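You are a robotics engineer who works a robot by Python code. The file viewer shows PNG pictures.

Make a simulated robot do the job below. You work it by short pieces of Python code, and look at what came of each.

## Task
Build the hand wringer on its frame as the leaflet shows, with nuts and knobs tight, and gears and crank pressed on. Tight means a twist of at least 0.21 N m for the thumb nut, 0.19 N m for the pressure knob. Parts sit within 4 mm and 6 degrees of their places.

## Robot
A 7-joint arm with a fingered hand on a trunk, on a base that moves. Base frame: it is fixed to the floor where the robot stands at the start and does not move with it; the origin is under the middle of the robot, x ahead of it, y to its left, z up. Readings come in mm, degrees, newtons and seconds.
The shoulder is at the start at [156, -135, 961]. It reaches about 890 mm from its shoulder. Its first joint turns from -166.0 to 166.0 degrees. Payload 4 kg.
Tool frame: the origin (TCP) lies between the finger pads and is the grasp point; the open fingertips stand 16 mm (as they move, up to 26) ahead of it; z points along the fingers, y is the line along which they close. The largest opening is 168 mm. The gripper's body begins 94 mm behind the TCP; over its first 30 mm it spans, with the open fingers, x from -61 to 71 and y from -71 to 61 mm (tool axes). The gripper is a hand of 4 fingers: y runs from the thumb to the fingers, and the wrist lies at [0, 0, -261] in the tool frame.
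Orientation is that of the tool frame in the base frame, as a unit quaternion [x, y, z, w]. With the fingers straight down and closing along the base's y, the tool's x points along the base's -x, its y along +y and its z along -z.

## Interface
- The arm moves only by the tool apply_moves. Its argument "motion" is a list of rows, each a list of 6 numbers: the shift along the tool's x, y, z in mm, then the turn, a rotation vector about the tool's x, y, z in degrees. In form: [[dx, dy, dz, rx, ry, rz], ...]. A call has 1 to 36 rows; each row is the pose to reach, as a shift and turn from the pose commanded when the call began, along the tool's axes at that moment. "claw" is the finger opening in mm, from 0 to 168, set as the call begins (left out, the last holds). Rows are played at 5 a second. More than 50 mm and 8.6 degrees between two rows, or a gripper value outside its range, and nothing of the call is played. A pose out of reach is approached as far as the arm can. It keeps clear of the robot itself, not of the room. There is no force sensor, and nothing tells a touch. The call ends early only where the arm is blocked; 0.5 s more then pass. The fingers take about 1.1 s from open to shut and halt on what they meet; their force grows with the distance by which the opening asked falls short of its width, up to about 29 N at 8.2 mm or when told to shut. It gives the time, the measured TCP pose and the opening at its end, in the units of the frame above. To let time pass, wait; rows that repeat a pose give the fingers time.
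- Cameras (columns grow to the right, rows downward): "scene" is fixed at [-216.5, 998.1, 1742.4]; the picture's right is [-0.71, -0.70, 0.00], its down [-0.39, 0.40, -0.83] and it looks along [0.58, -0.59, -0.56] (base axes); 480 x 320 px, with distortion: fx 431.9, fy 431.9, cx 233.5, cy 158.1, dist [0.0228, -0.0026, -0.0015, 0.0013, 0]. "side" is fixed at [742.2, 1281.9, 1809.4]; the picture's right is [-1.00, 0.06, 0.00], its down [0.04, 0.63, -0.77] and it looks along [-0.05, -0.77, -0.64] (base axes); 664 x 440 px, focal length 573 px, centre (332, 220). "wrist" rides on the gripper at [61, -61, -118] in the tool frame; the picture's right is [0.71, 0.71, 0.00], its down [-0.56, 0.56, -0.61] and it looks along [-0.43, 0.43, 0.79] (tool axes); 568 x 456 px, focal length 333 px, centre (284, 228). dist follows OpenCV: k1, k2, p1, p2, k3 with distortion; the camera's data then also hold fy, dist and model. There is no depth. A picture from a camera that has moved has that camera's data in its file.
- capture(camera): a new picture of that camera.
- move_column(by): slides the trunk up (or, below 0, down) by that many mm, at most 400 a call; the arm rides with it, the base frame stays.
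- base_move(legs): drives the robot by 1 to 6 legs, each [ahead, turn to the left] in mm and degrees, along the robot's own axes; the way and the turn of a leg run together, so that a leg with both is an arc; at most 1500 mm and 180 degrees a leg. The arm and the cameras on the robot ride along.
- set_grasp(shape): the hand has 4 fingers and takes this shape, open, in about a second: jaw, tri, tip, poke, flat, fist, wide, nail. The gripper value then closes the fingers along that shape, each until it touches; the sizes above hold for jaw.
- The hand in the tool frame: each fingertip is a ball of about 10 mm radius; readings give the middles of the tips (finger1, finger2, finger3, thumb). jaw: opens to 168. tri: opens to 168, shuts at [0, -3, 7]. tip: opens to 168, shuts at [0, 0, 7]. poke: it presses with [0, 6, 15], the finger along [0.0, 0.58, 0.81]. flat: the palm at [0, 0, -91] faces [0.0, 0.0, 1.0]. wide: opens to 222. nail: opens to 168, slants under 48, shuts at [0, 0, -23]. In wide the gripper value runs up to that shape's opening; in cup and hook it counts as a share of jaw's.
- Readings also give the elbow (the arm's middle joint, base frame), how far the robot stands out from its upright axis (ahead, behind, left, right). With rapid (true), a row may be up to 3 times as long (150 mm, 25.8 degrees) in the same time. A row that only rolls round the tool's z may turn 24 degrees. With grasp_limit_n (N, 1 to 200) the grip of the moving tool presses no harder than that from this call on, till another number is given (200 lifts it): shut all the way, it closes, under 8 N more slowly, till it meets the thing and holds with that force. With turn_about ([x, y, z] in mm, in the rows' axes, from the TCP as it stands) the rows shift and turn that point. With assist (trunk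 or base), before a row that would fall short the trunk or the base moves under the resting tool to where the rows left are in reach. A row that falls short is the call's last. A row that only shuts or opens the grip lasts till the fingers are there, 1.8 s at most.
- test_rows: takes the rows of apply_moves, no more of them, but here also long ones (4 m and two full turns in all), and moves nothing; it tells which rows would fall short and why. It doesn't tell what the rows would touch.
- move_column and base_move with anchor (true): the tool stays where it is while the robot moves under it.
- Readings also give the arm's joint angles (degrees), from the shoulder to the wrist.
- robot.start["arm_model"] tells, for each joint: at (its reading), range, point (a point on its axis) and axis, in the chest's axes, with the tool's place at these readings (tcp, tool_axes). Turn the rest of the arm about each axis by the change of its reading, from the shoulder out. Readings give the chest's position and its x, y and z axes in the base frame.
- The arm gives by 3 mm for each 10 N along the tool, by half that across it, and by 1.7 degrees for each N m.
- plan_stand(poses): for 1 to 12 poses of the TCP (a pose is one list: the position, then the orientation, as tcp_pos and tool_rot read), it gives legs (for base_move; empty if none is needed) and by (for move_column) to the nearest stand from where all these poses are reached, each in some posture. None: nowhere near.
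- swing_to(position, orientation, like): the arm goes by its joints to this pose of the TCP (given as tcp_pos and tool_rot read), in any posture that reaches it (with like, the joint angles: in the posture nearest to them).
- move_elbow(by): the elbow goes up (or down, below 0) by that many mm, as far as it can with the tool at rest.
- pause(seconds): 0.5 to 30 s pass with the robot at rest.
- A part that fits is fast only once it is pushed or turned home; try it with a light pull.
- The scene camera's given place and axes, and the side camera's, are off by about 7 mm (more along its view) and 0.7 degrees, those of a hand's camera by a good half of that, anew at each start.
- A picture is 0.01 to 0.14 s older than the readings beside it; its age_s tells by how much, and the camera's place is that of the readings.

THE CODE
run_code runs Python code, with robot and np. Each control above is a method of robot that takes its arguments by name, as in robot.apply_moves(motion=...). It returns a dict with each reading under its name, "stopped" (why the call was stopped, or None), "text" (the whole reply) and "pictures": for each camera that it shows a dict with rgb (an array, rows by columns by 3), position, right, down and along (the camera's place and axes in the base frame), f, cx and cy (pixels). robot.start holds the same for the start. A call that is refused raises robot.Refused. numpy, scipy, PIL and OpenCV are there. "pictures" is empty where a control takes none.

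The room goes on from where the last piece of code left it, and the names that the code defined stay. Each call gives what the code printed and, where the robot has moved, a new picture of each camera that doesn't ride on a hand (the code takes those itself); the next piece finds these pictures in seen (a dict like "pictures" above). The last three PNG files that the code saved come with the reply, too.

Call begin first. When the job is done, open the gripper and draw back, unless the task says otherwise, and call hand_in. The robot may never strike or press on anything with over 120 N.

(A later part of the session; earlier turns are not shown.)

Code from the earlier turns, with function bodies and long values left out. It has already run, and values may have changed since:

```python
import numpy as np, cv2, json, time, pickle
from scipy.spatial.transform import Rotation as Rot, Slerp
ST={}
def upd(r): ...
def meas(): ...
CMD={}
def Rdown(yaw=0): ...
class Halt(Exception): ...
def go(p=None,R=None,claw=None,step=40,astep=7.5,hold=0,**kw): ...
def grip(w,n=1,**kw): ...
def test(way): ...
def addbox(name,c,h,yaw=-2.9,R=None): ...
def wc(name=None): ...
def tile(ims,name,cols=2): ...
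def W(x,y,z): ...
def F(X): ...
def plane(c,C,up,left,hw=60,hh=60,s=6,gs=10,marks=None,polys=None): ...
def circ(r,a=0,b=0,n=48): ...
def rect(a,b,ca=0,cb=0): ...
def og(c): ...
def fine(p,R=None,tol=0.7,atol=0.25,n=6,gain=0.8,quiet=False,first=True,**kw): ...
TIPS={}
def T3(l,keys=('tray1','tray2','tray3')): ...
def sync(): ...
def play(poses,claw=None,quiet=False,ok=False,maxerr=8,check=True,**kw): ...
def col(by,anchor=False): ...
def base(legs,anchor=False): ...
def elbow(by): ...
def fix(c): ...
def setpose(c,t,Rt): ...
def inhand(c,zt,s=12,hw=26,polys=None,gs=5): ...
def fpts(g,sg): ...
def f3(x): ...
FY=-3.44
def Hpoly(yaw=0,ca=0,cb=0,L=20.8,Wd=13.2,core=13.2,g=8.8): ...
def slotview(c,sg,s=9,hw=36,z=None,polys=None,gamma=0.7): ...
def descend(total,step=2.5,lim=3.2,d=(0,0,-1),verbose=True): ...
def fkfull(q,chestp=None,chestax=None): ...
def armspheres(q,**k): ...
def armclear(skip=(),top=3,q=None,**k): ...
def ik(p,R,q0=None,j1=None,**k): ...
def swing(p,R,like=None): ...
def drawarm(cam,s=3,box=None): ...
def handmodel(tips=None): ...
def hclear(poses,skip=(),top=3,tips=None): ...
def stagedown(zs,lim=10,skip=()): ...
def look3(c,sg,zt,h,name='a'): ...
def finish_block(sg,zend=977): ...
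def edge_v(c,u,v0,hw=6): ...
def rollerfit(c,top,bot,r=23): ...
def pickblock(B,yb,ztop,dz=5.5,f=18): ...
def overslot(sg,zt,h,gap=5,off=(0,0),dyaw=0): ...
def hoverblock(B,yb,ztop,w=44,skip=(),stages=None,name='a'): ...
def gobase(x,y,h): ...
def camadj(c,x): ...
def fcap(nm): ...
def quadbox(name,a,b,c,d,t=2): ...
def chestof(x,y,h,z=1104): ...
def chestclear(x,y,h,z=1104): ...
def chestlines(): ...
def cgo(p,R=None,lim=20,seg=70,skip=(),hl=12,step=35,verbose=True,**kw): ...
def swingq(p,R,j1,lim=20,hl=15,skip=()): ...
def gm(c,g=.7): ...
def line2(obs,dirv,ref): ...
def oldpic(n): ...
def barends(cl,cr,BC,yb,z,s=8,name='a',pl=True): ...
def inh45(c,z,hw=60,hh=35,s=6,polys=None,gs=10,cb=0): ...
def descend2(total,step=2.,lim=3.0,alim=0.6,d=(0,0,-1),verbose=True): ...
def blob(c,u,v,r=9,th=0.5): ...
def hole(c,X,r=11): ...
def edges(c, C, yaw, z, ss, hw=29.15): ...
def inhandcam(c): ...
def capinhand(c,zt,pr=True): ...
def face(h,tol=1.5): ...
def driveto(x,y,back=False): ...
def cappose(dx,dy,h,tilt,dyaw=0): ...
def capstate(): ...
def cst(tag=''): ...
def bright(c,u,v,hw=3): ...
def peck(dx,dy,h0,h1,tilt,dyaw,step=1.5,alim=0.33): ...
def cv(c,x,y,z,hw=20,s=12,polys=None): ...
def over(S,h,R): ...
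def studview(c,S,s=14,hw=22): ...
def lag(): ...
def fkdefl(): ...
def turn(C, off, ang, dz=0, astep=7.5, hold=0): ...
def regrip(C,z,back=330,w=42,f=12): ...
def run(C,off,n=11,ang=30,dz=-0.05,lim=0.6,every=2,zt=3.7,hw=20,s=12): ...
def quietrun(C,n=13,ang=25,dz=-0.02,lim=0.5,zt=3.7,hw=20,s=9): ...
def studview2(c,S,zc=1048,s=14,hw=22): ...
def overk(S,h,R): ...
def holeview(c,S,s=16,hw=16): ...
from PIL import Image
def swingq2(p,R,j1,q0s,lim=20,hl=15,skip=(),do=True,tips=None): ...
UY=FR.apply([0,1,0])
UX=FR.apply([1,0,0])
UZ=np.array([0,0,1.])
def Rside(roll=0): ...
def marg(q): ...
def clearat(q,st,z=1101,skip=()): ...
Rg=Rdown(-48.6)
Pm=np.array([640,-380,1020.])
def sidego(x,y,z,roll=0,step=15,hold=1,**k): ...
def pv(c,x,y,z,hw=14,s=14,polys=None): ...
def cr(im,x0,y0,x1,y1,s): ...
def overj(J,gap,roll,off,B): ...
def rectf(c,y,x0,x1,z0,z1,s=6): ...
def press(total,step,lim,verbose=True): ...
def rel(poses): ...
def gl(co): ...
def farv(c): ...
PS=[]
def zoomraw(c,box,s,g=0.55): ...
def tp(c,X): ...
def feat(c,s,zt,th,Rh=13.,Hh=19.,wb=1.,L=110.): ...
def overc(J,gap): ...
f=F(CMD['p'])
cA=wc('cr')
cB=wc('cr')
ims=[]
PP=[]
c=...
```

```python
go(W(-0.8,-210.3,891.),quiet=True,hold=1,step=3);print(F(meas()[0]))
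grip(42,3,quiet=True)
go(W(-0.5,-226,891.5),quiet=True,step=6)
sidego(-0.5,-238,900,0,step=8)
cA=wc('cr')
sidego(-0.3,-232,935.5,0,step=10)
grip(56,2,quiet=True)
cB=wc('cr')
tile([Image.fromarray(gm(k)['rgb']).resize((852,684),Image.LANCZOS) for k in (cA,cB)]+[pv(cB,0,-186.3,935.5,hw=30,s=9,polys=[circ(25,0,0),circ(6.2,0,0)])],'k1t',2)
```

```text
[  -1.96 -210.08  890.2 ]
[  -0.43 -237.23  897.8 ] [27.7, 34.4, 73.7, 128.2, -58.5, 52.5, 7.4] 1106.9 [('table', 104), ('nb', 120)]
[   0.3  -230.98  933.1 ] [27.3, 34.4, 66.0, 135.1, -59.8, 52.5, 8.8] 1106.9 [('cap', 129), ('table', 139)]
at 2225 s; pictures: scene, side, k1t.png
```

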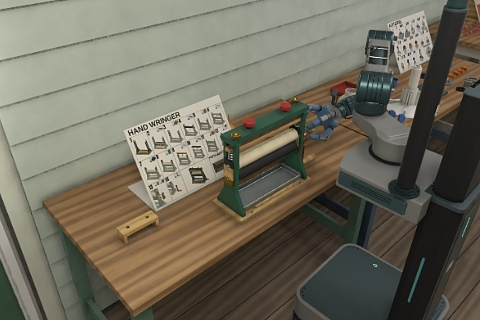

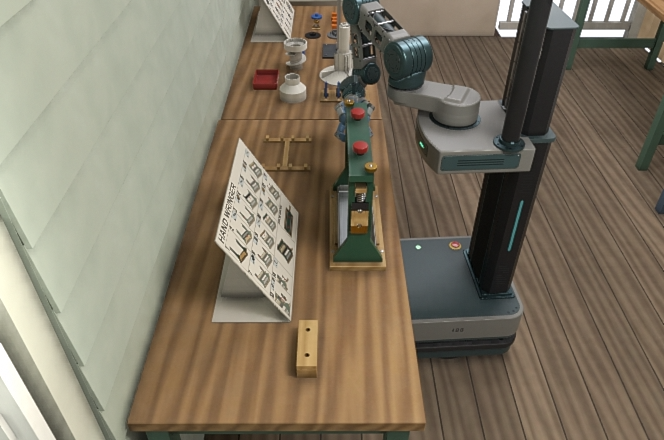

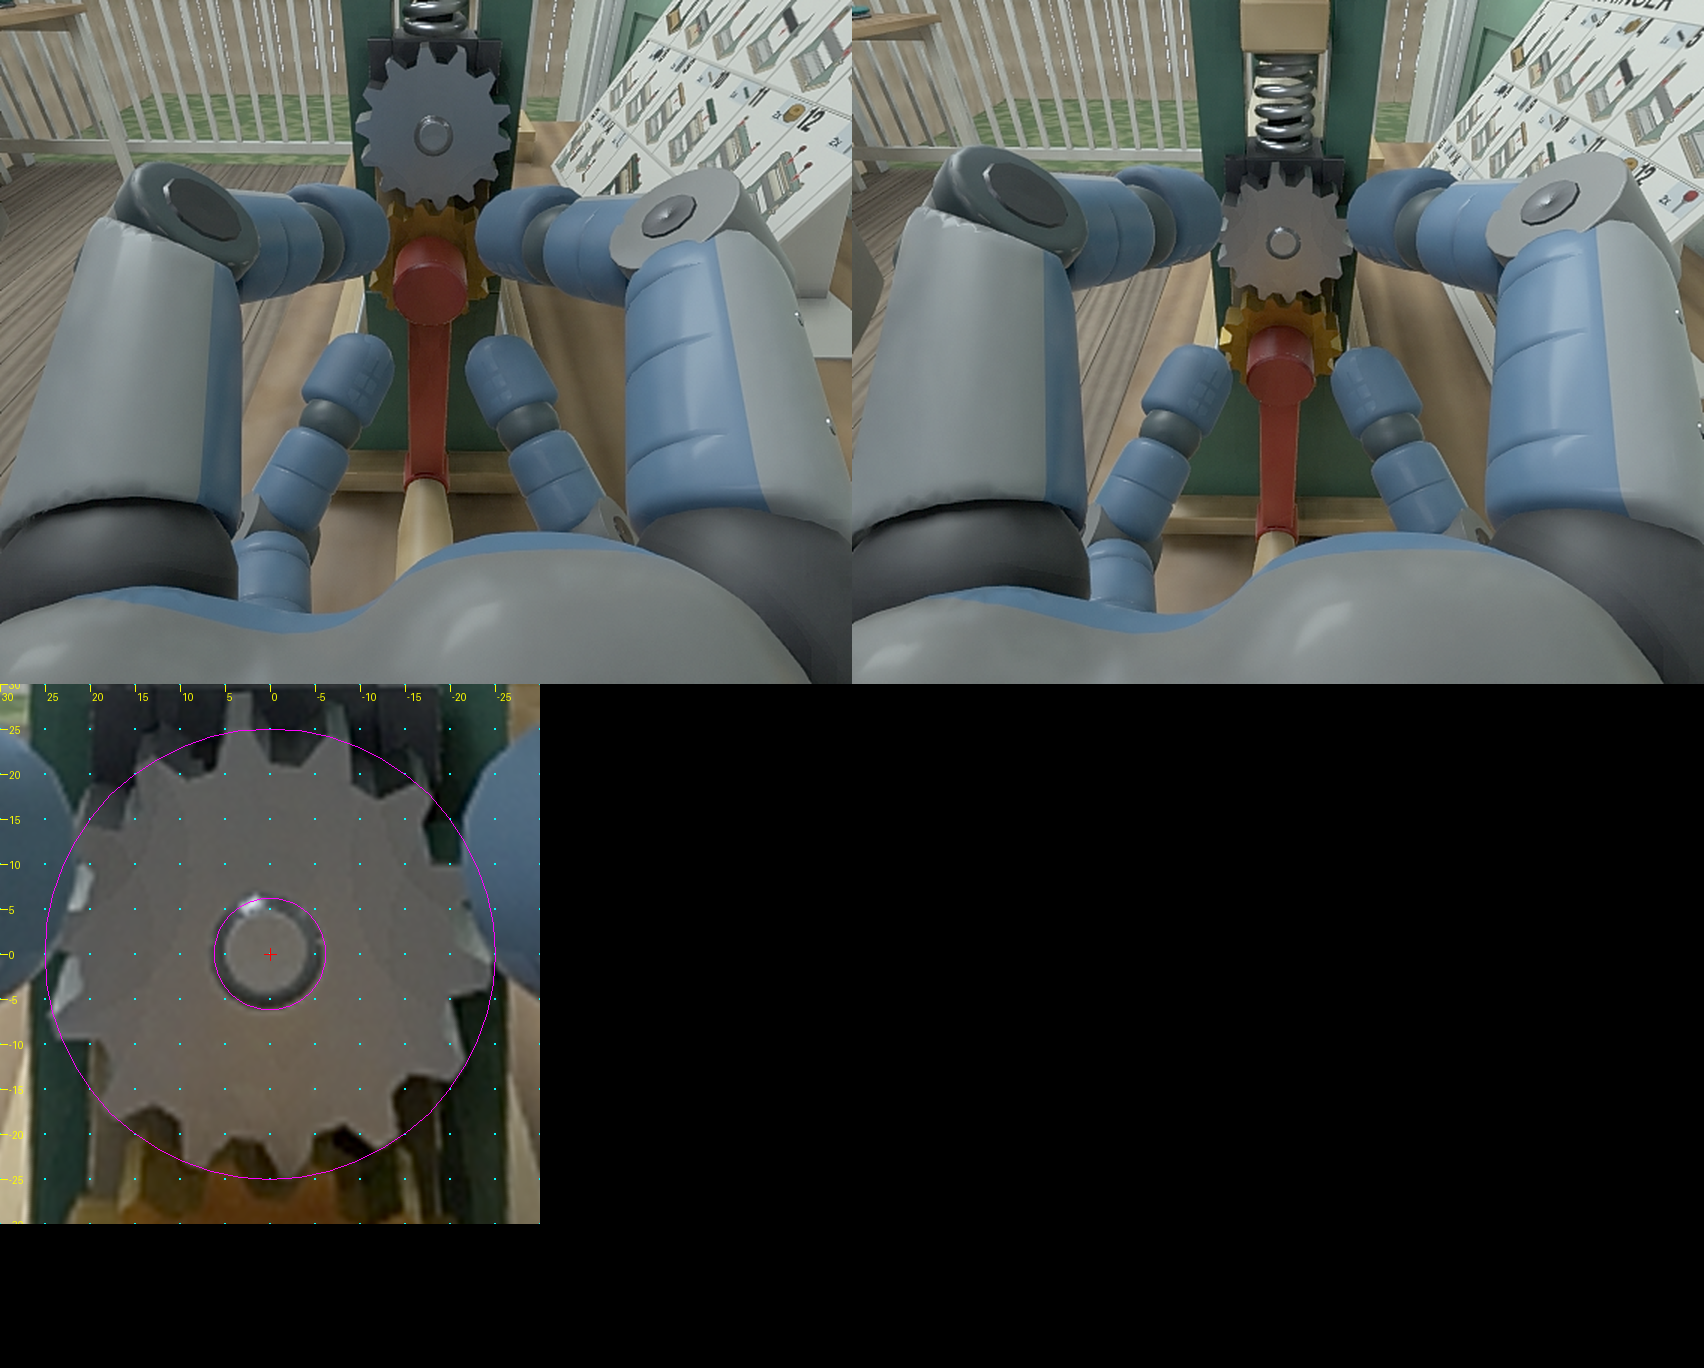

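```python
addbox('crankarm',W(0,-198,838),[13,11,66],FY);addbox('handle',W(0,-246,780),[12,40,12],FY)
sidego(0,-270,925,0,step=15,hold=0)
sidego(0,-305,915,0,step=20,hold=0)
for p,Rr in PS[::-1][1:]+[(Pm,Rg)]:
    go(p,Rr,step=25,astep=7,quiet=True);a=armclear(top=1)
    if a[0][1]<45: print('stop',a);break
print(ST['joint angles'],armclear())
grip(120,2,quiet=True)
Rb=Rdown(-228.4)
for yaw in (-108,-168,-228.4):
    cgo(np.array([700,-330,1020.]),Rdown(yaw),verbose=False)
print(ST['joint angles'])
print(hclear([(W(115,-187,975),Rb)],tips=TIPS['jaw',140]))
```

```text
[  -0.06 -269.97  923.5 ] [30.8, 34.5, 68.2, 128.2, -62.2, 57.8, 13.2] 1106.9 [('nb', 122), ('table', 128)]
[   0.21 -304.52  913.8 ] [33.6, 34.3, 70.9, 120.8, -67.0, 62.2, 19.4] 1107.0 [('nb', 92), ('table', 118)]
[25.2, -13.8, -16.9, 131.8, 0.3, 65.0, -53.2] [('cap', 126), ('crankarm', 140), ('postR', 140)]
[-9.9, 29.5, -3.5, 119.0, -0.3, 64.5, 119.2]
[('cap', 12), ('nutR', 14), ('postR', 20)]
at 2249 s; pictures: scene, side
```

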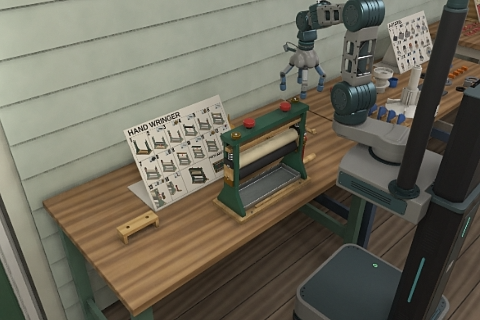

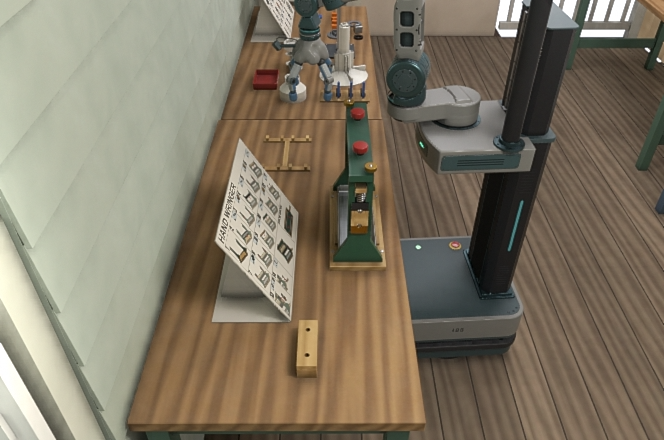

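```python
cgo(W(145,-260,1000),Rb,hl=25)
cgo(W(140,-185,975),Rb,hl=25)
go(CMD['p'],hold=1,quiet=True);c=wc('insR');cR=c
tile([Image.fromarray(gm(c)['rgb']).resize((852,684),Image.LANCZOS),plane(gm(c),W(22,-180,915),UZ,-UY,60,55,7,5)],'k1t',2)
```

```text
[ 707.6 -295.3 1009.6] [-13.9, 28.4, -2.3, 119.5, -0.1, 62.8, 123.9] [('cap', 64)] ('nutR', 64)
[ 713.6 -255.3  998.5] [-18.0, 27.3, -0.4, 119.6, -0.1, 60.8, 129.2] [('cap', 68)] ('nutR', 43)
[ 715.3 -219.5  987.1] [-22.2, 26.4, 0.9, 120.7, -0.1, 58.4, 134.2] [('cap', 73)] ('nutR', 34)
[ 714.4 -183.3  973.3] [-26.1, 25.4, 3.0, 121.2, 0.0, 55.8, 139.2] [('cap', 76)] ('nutR', 34)
at 2253 s; pictures: scene, side, k1t.png
```

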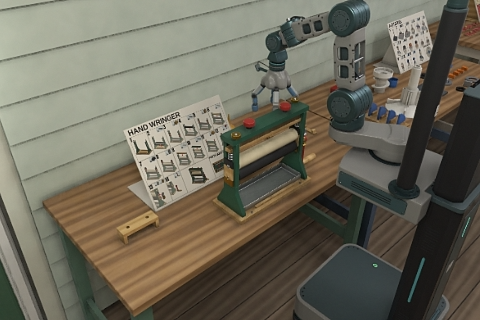

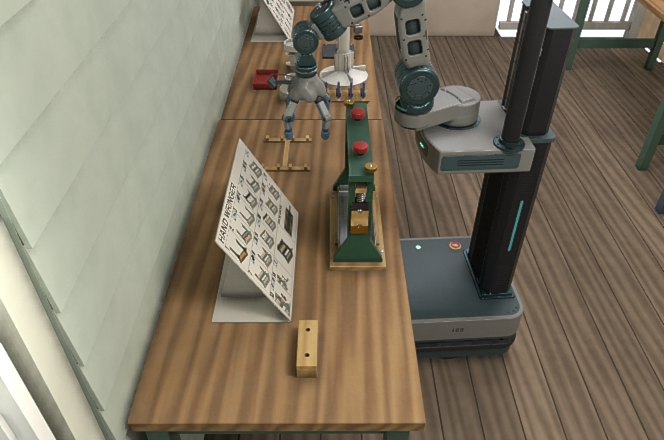

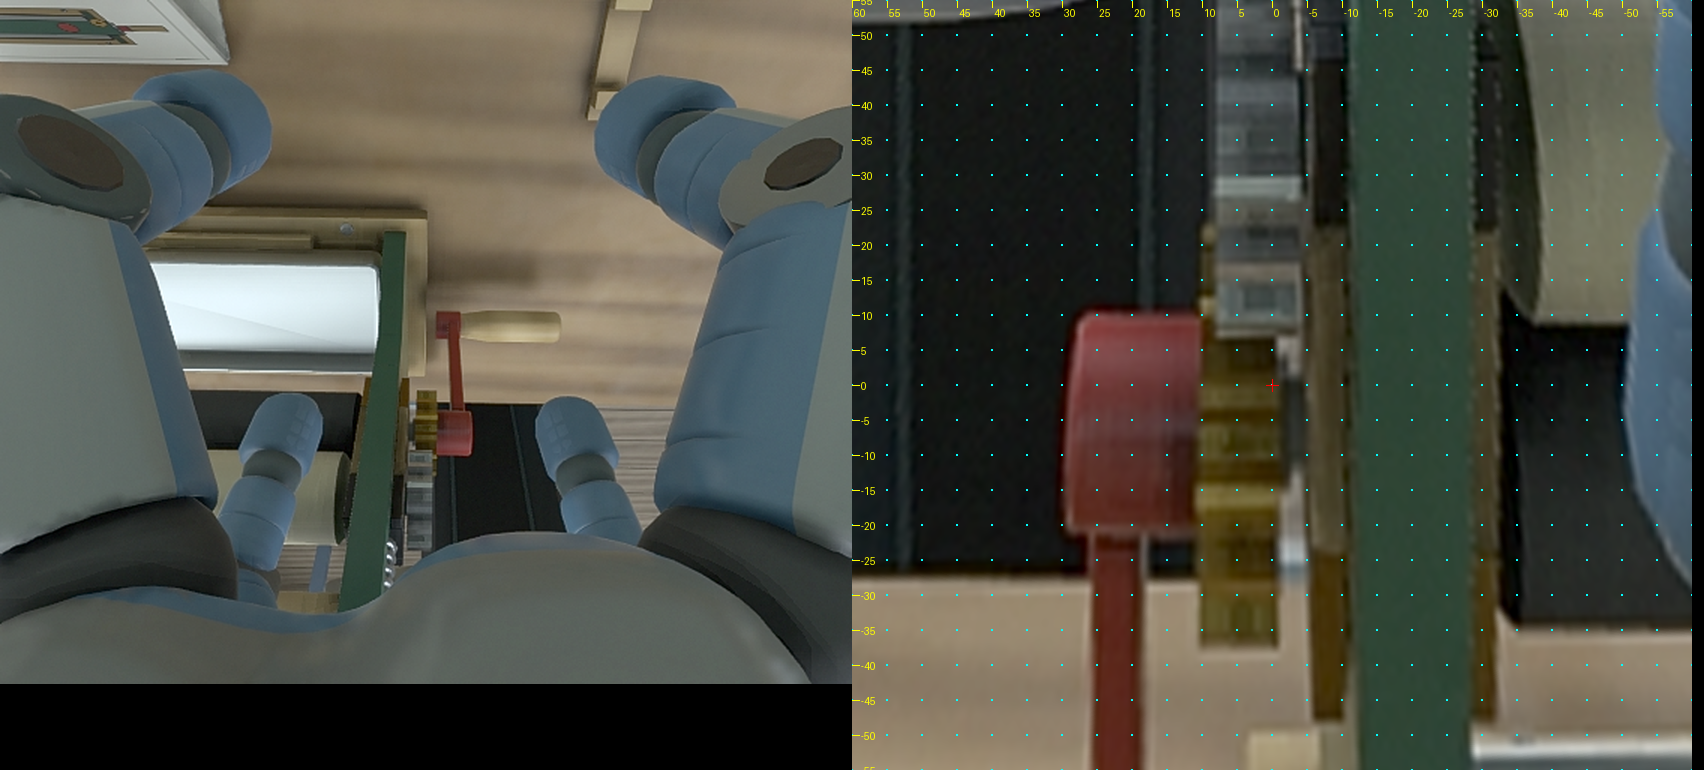

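```python
for P_ in [W(140,-100,1000),W(140,0,1000),W(135,100,990),W(130,150,985)]:
    q,r=ik(P_,Rb,np.array(ST['joint angles']),-55);print(F(P_),q.round(),round(r,1),armclear(q=q),hclear([(P_,Rb)],tips=TIPS['jaw',140]))
```

```text
[ 140. -100. 1000.] [-55.  51.  13. 103.  -0.  64. 142.] 0.0 [('nutR', 127), ('postR', 128), ('knobR', 128)] [('nutR', 31), ('cap', 37), ('postR', 41)]
[ 140.   -0. 1000.] [-55.  36.  19.  95.  -0.  66. 157.] 0.0 [('cap', 122), ('postR', 128), ('gear1', 134)] [('cap', 37), ('knobL', 46), ('knobR', 47)]
[135. 100. 990.] [-55.  24.  29.  82.  -0.  69. 169.] 0.0 [('cap', 117), ('knobL', 117), ('postR', 123)] [('cap', 32), ('postL', 34), ('knobL', 46)]
[130. 150. 985.] [-65.  31.  38.  68.   1.  74. 171.] 1.5 [('knobL', 117), ('cap', 120), ('nutL', 133)] [('cap', 28), ('knobL', 37), ('bar', 41)]
at 2253 s; pictures: none, as the robot has not moved
```

```python
Rb2=Rdown(-213)
cgo(W(150,-100,1005),Rb,hl=25,verbose=False)
cgo(W(150,0,1005),Rdown(-222),hl=25,verbose=False);go(CMD['p'],hold=1,quiet=True);cM=wc('insM')
cgo(W(145,125,990),Rb2,hl=25);go(CMD['p'],hold=1,quiet=True);cL=wc('insL')
print(F(cL['position']),F(cR['position']))
tile([Image.fromarray(gm(k)['rgb']).resize((852,684),Image.LANCZOS) for k in (cM,cL)]+[plane(gm(cL),W(22,160,925),UZ,-UY,60,50,7,5),plane(gm(cR),W(22,-160,925),UZ,-UY,60,50,7,5)],'k1t',2)
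```

```text
[738.8  65.9 996.9] [-42.7, 11.8, 23.4, 88.5, -0.1, 68.1, 158.5] [('cap', 91)] ('cap', 36)
[739.9 128.9 987. ] [-44.9, 8.0, 32.6, 76.1, 0.0, 71.3, 159.8] [('cap', 93)] ('cap', 30)
[ 225.09  150.66 1104.57] [ 222.83 -185.06 1090.57]
at 2260 s; pictures: scene, side, k1t.png
```

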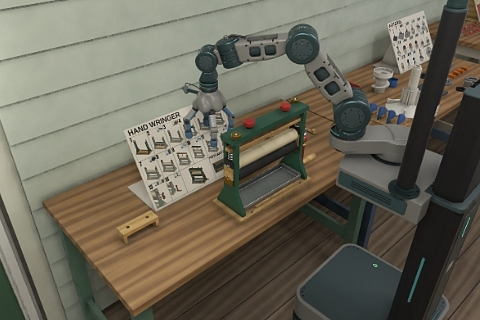

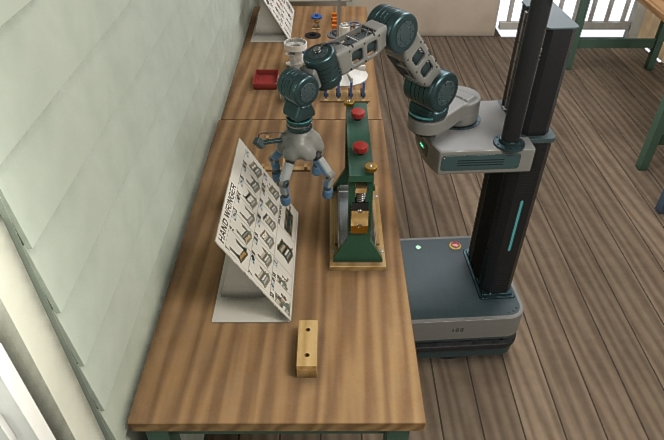

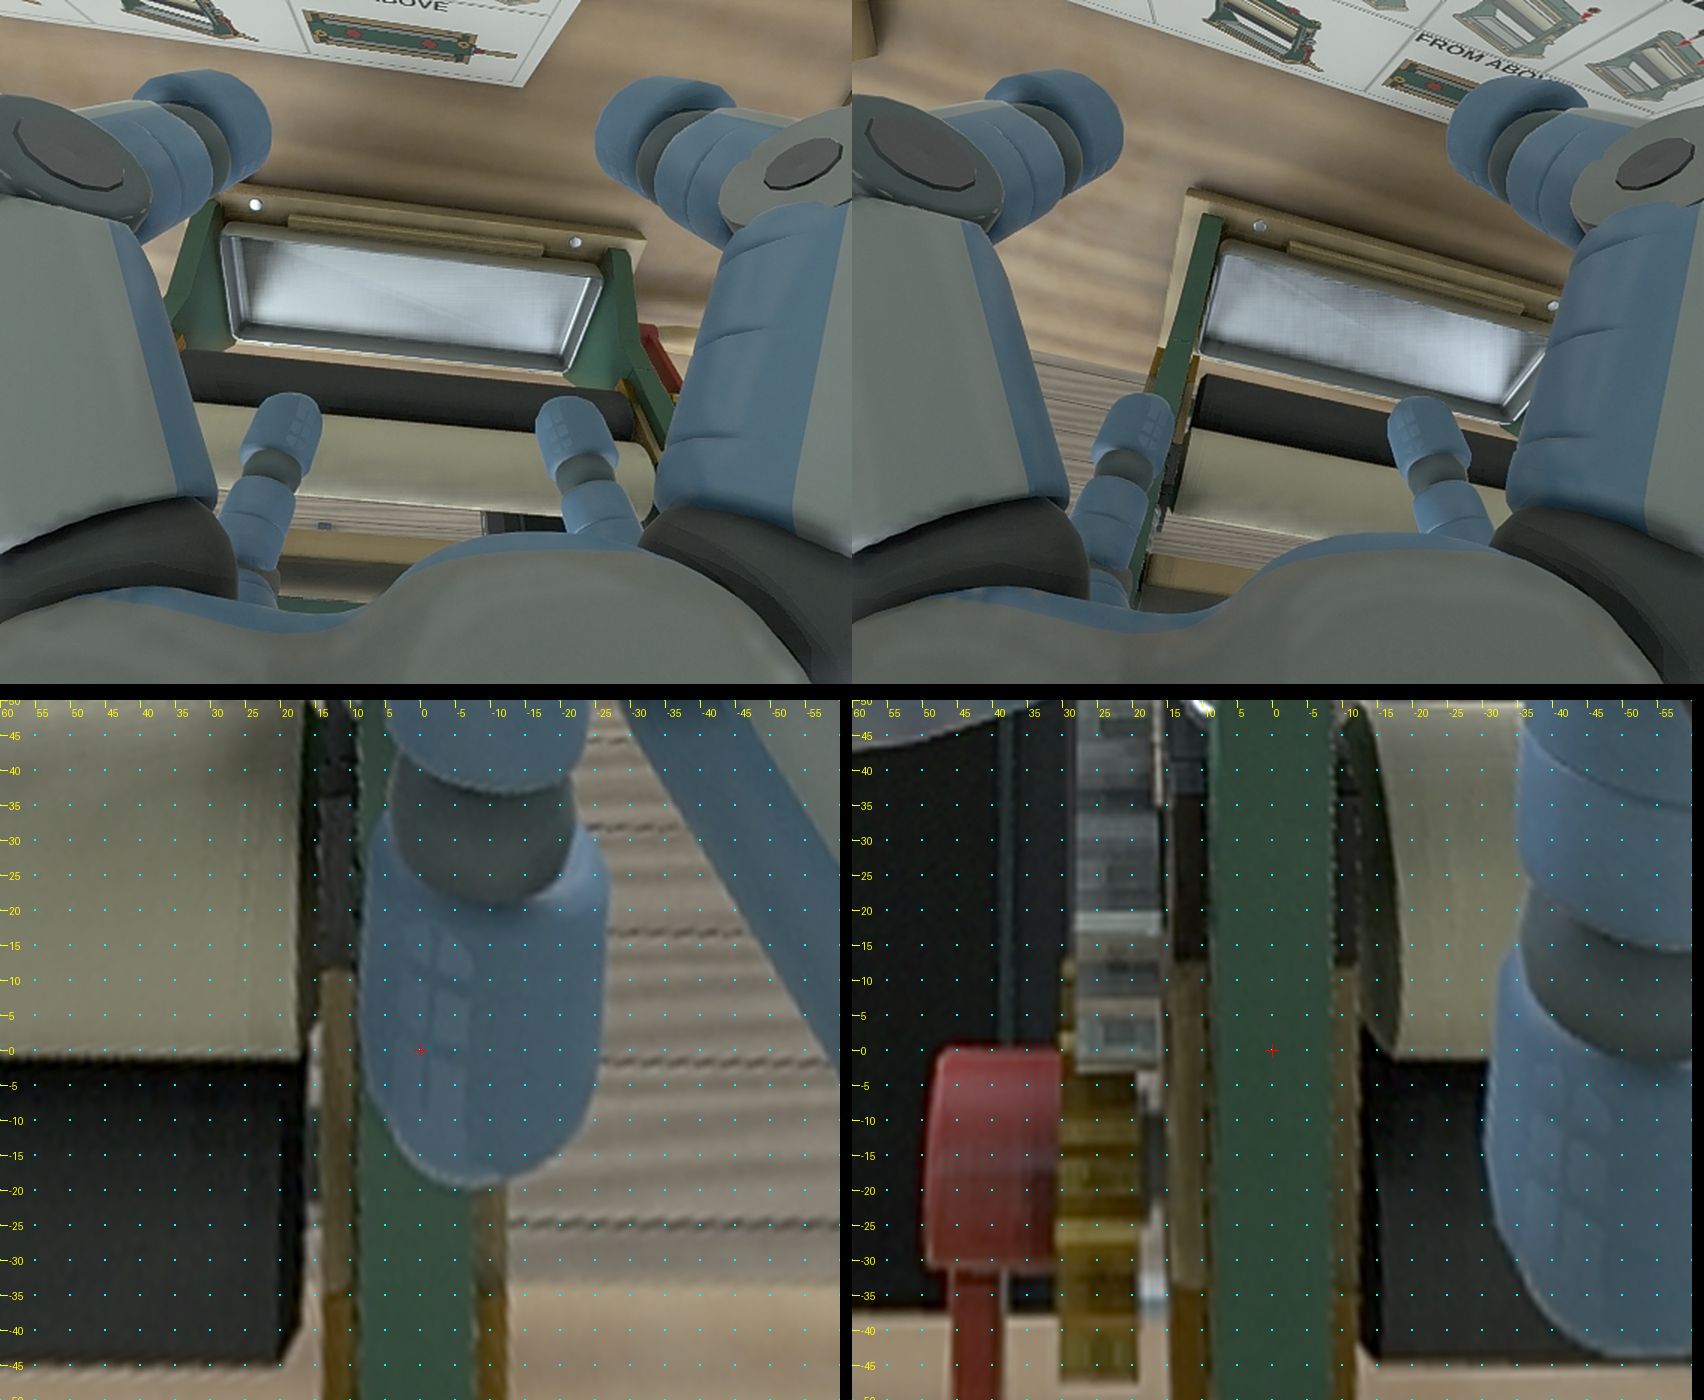

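```python
cgo(W(150,0,1005),Rdown(-222),hl=25,verbose=False)
cgo(W(150,-100,1005),Rb,hl=25,verbose=False)
cgo(W(145,-260,1005),Rb,hl=25,verbose=False)
cgo(np.array([700,-330,1020.]),Rb,verbose=False)
grip(30,2,quiet=True)
for yaw in (-168,-108):
    cgo(np.array([700,-330,1020.]),Rdown(yaw),verbose=False)
cgo(Pm,Rg,verbose=False);print(ST['joint angles'],armclear())
if abs(ST['joint angles'][0]-25)>8: swingq2(Pm,Rg,25,[25,-13,-17,131,0,66,-53])
print(hclear(PS,tips=TIPS['jaw',35]),test(PS))
```

```text
[23.1, -9.4, -16.6, 131.6, -0.4, 64.8, -54.8] [('cap', 119), ('postR', 134), ('crankarm', 134)]
[('crankarm', 78), ('j1', 80), ('handle', 89)] every row is in reach
fingertips at the last pose, as now bent (base frame): [[586.0, -287.0, 930.0], [586.0, -287.0, 897.0], [552.0, -285.0, 896.0], [553.0, -285.0, 930.0]]
at 2279 s; pictures: scene, side
```

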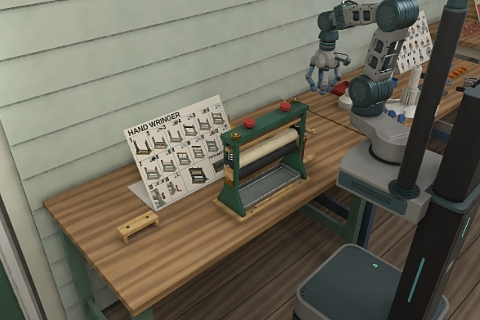

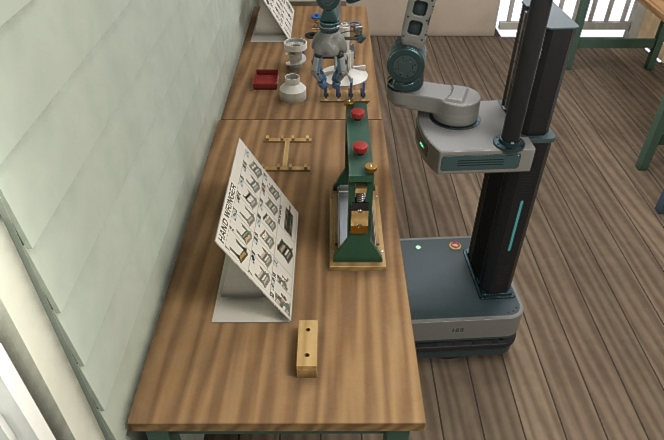

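```python
for p,Rr in PS:
    go(p,Rr,step=25,astep=7,quiet=True);a=armclear(top=1)
    if a[0][1]<45: raise Halt(str(a))
grip(0,3,quiet=True,grasp_limit_n=200)
sidego(-0.6,-255,892,0,step=15,hold=0)
sidego(-0.6,-234,891,0,step=7)
press(24,1.5,8.7)
c=wc('cr')
go(W(-0.6,-227,891),step=4,quiet=True,maxerr=25)
sidego(-0.5,-238,893,0,step=5)
grip(56,3,quiet=True)
sidego(-0.5,-245,910,0,step=10)
cB=wc('cr')
tile([Image.fromarray(gm(cB)['rgb']).resize((852,684),Image.LANCZOS),plane(gm(cB),W(0,-200,865),UZ,-UX,45,100,3.4,10,None,[np.array([[25,0],[-100,0.]])])],'k1t',2)
```

```text
[  -2.   -254.36  889.1 ] [28.2, 36.3, 75.5, 123.9, -59.1, 55.6, 8.9] 1107.0 [('table', 94), ('nb', 110)]
[  -2.73 -233.87  889.  ] [26.4, 36.2, 75.6, 126.9, -57.3, 52.6, 6.0] 1106.9 [('table', 95), ('nb', 118)]
-232.5 [  -0.67 -231.44  890.6 ] [-0.07  1.06 -0.4 ] [-0.02 -0.08  0.1 ] 0.2 F=-4
-231.0 [  -1.84 -230.41  889.7 ] [-1.24  0.59 -1.3 ] [ 0.06 -0.11  0.13] 0.2 F=-2
-229.5 [  -1.56 -230.09  889.7 ] [-0.96 -0.59 -1.3 ] [ 0.02 -0.15  0.03] 0.2 F=2
-228.0 [  -0.78 -229.64  889.5 ] [-0.18 -1.64 -1.5 ] [ 0.27 -0.1   0.04] 0.2 F=5
-226.5 [  -0.59 -229.43  889.6 ] [ 0.01 -2.93 -1.4 ] [ 0.19 -0.07  0.01] 0.2 F=10
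-225.0 [   1.34 -228.21  888.1 ] [ 1.94 -3.21 -2.9 ] [ 0.23 -0.21 -0.07] 0.2 F=11
-223.5 [   0.38 -227.27  888.3 ] [ 0.98 -3.77 -2.7 ] [ 0.28 -0.18 -0.39] 0.2 F=13
-222.0 [  -0.03 -227.09  888.8 ] [ 0.57 -5.09 -2.2 ] [ 0.29 -0.14 -0.21] 0.2 F=17
-220.5 [  -0.13 -227.1   888.8 ] [ 0.47 -6.6  -2.2 ] [ 0.24 -0.1  -0.32] 0.2 F=22
-219.0 [   0.05 -226.89  889.  ] [ 0.65 -7.89 -2.  ] [ 0.24 -0.1  -0.32] 0.2 F=26
-217.5 [   0.05 -226.89  888.9 ] [ 0.65 -9.39 -2.1 ] [ 0.28 -0.18 -0.39] 0.2 F=31
[  -0.61 -239.25  891.9 ] [26.8, 36.1, 75.1, 126.6, -58.0, 53.3, 6.9] 1105.7 [('table', 96), ('nb', 116)]
[  -1.85 -245.23  909.7 ] [27.6, 36.2, 70.9, 129.3, -58.7, 54.7, 8.3] 1105.7 [('table', 114), ('nb', 123)]
at 2303 s; pictures: scene, side, k1t.png
```

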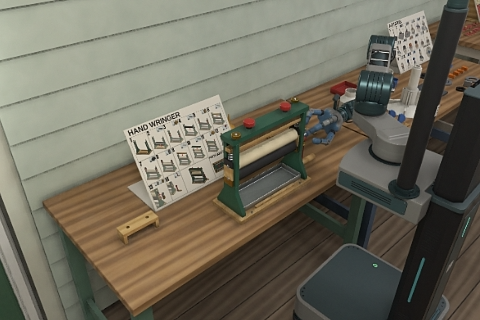

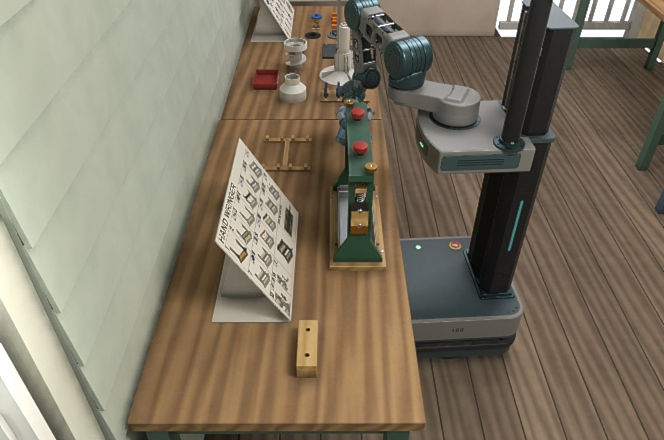

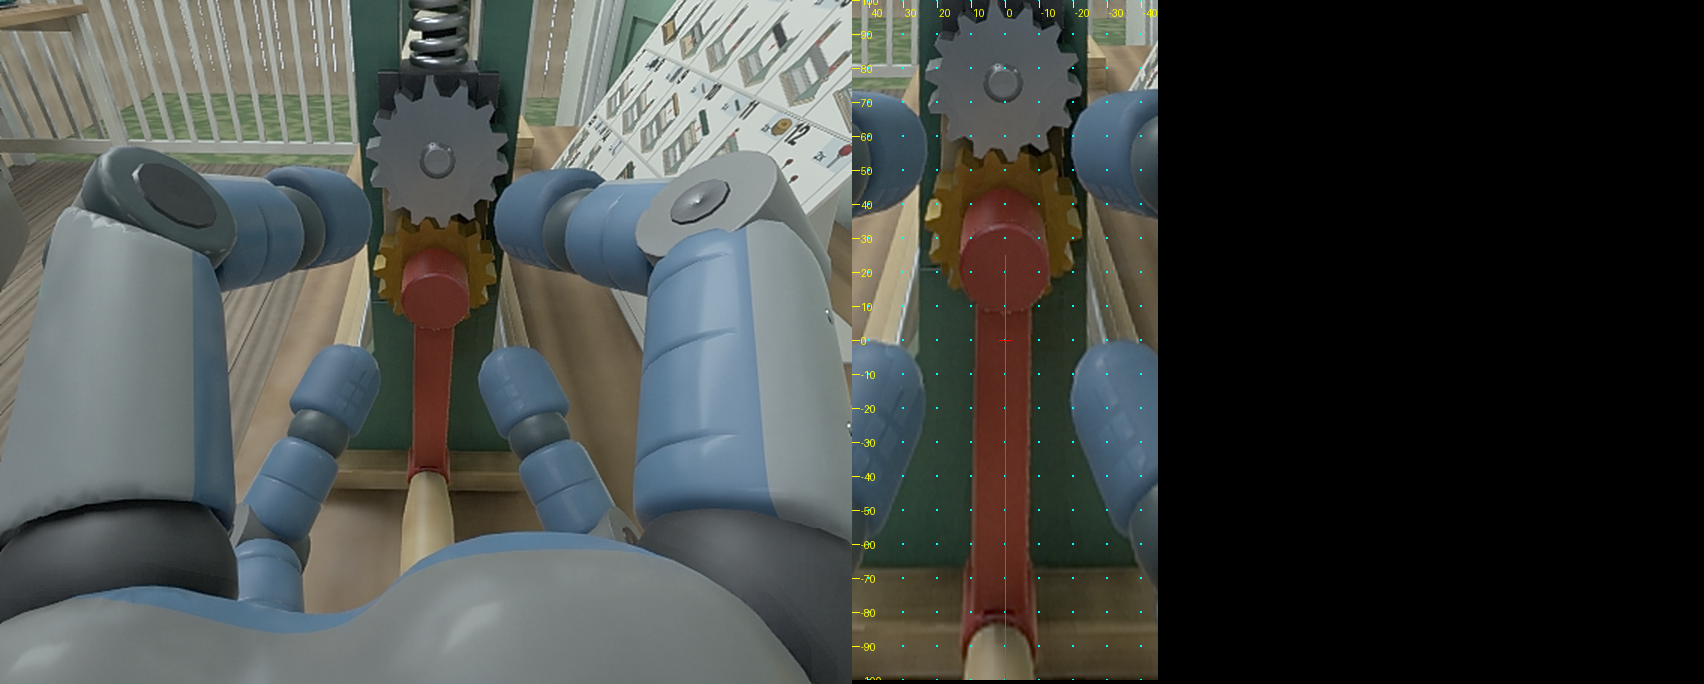

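```python
sidego(0,-275,920,0,step=15,hold=0)
sidego(0,-305,915,0,step=20,hold=0)
for p,Rr in PS[::-1][1:]+[(Pm,Rg)]:
    go(p,Rr,step=25,astep=7,quiet=True);a=armclear(top=1)
    if a[0][1]<45: raise Halt(str(a))
base([[-220,0]]);print(ST['robot x, y, heading'],meas()[0],ST['joint angles'])
grip(168,2,quiet=True)
# tilted views from the front: camera nearly level
def Rfront(pitch): return Rot.from_rotvec(-np.radians(pitch)*UY)*Rg
FV={}
for nm,P_,pt in [('R',W(-190,-175,1000),25),('M',W(-215,-20,1040),30)]:
    q,r=ik(P_,Rfront(pt),np.array(ST['joint angles']),0);print(nm,q.round(),round(r,1),armclear(q=q),hclear([(P_,Rfront(pt))]))
```

```text
[  -0.86 -273.42  918.5 ] [30.0, 36.2, 68.9, 126.8, -62.1, 58.8, 13.2] 1105.7 [('nb', 119), ('table', 123)]
[   0.72 -302.98  914.1 ] [32.4, 35.9, 70.8, 121.0, -66.5, 62.5, 18.8] 1105.8 [('nb', 94), ('table', 117)]
base t 2317.5 tcp [ 417.2 -378.9 1018.7] err [ 0.32  1.48 -0.3 ] [0.   0.15 0.  ] w 55.4 q [23.8, -10.9, -16.5, 131.1, 0.1, 65.5, -54.4] chz 1104.5 
[-21.5, -262.4, -0.1]
[-21.5, -262.4, -0.1] [ 417.2 -378.9 1018.7] [23.8, -10.9, -16.5, 131.1, 0.1, 65.5, -54.4]
R [ 19. -96. -21. 146.  36.  45.   8.] 0.9 [('cap', 230), ('knobR', 238), ('postR', 238)] [('cap', 87), ('postR', 94), ('bar', 97)]
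M [ -0. -94.  -2. 123.  52.  51.   9.] 0.0 [('table', 252), ('cap', 261), ('postR', 268)] [('cap', 115), ('knobR', 124), ('knobL', 125)]
at 2319 s; pictures: scene, side
```

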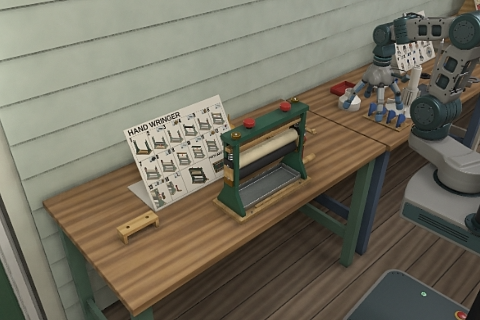

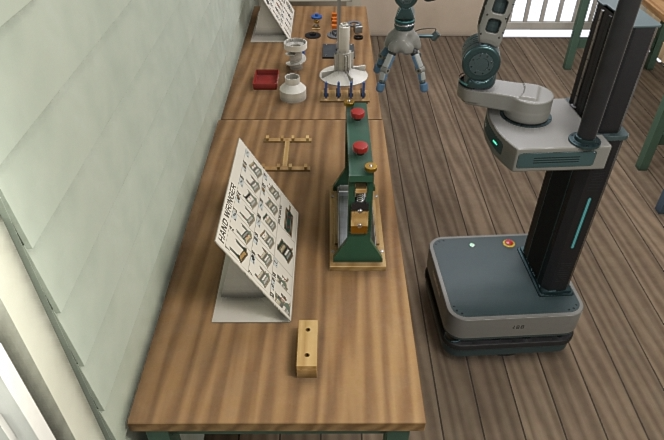

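```python
Pf=W(-190,-20,1030);Rf=Rfront(40)
for j1 in (-30,-50,-70):
    q,r=ik(Pf,Rf,np.array([j1,-40,10,110,40,40,0.]),j1);print(q.round(),round(r,1),armclear(q=q))
print(hclear([(Pf,Rf)]))
cgo(np.array([400,-200,1060.]),Rg,verbose=False)
cgo(Pf,Rf,hl=40)
go(CMD['p'],hold=1,quiet=True);cF=wc('front')
tile([Image.fromarray(gm(cF)['rgb']).resize((1420,1140),Image.LANCZOS)],'k1t',1)
```

```text
[-30. -64. -14. 145.  56.  39.  12.] 0.0 [('cap', 269), ('table', 273), ('knobR', 273)]
[-33. -59. -16. 146.  55.  39.  11.] 1.3 [('cap', 269), ('knobR', 273), ('table', 277)]
[-34. -57. -16. 146.  55.  39.  10.] 2.8 [('cap', 269), ('knobR', 273), ('table', 279)]
[('cap', 96), ('knobR', 104), ('knobL', 105)]
[ 401.4 -133.3 1050.3] [-17.6, -20.1, -33.4, 138.8, 19.8, 63.4, -22.2] [('knobR', 222)] ('cap', 68)
[ 397.3  -65.5 1041.5] [-37.4, -22.6, -35.0, 146.5, 38.0, 49.3, -14.8] [('knobR', 247)] ('cap', 75)
[ 396.2    3.  1029.8] [-33.4, -59.1, -16.1, 146.5, 55.0, 38.5, 11.0] [('cap', 269)] ('cap', 85)
at 2326 s; pictures: scene, side, k1t.png
```

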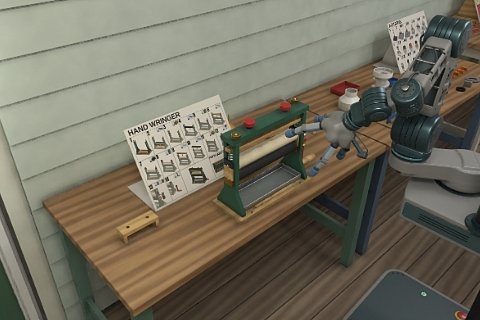

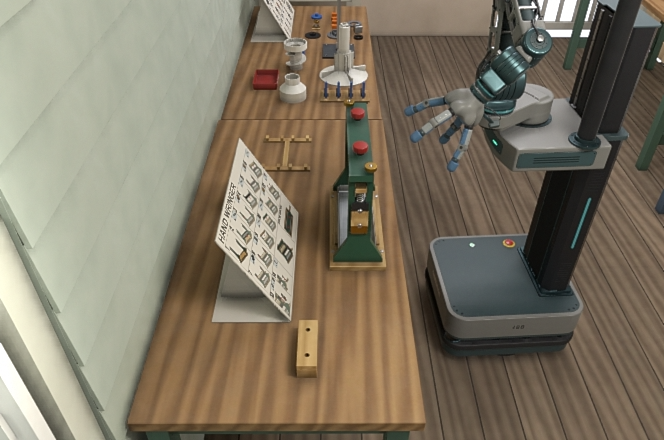

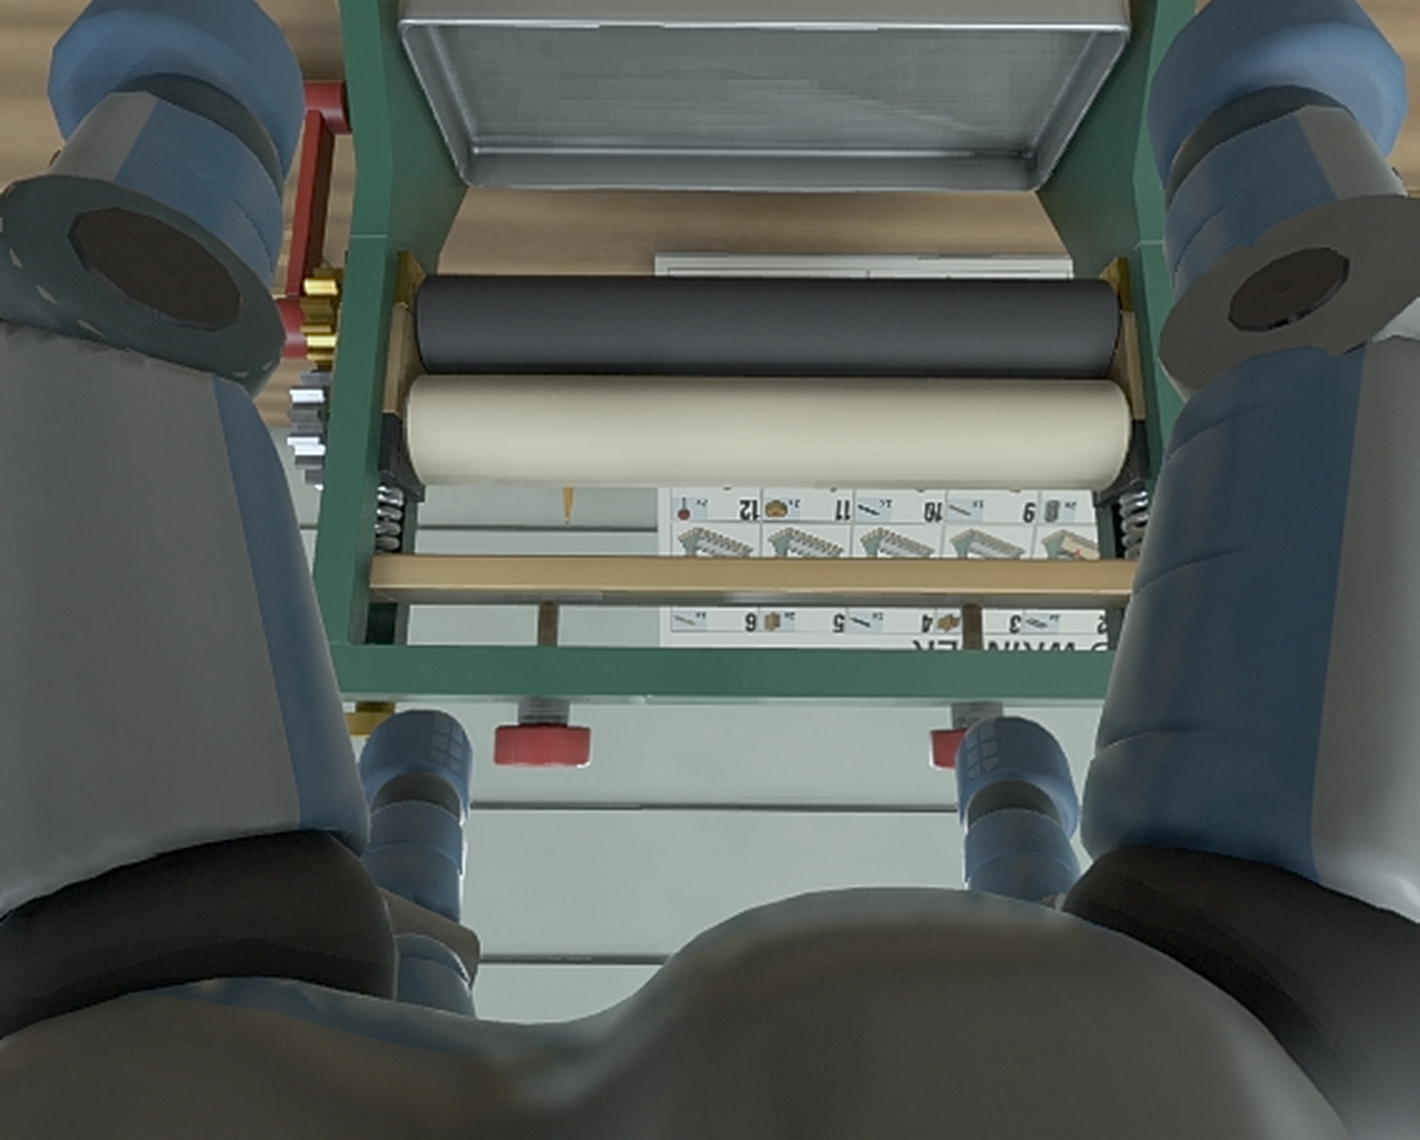

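```python
a=plane(gm(cF),W(0,-85,1030),UZ,UY,40,45,7,5);b=plane(gm(cF),W(0,85,1030),UZ,UY,40,45,7,5)
tile([a,b],'knobs',2)
cgo(np.array([390,-200,1060.]),Rg,verbose=False)
cgo(np.array([340,-340,1100.]),Rg,verbose=False)
upd(robot.pause(seconds=2))
S0=robot.start['pictures']
cs=robot.capture(camera='side')['pictures']['side'];cn=robot.capture(camera='scene')['pictures']['scene']
def cz(rgb,box,s): return Image.fromarray(rgb).crop(box).resize((int((box[2]-box[0])*s),int((box[3]-box[1])*s)),Image.LANCZOS)
tile([cz(S0['side']['rgb'],(130,0,440,440),2.2),cz(cs['rgb'],(130,0,440,440),2.2)],'cmp1',2)
tile([cz(S0['scene']['rgb'],(30,20,480,300),2),cz(cn['rgb'],(30,20,480,300),2)],'cmp2',2)
print(meas()[0],ST['grip_width'],armclear(),hclear([(CMD['p'],CMD['R'])]))
```

```text
[ 340.2 -340.4 1098.4] 167.8 [('table', 276), ('cap', 320), ('nutR', 332)] [('cap', 171), ('postR', 184), ('bar', 195)]
at 2334 s; pictures: scene, side, knobs.png, cmp1.png, cmp2.png
```

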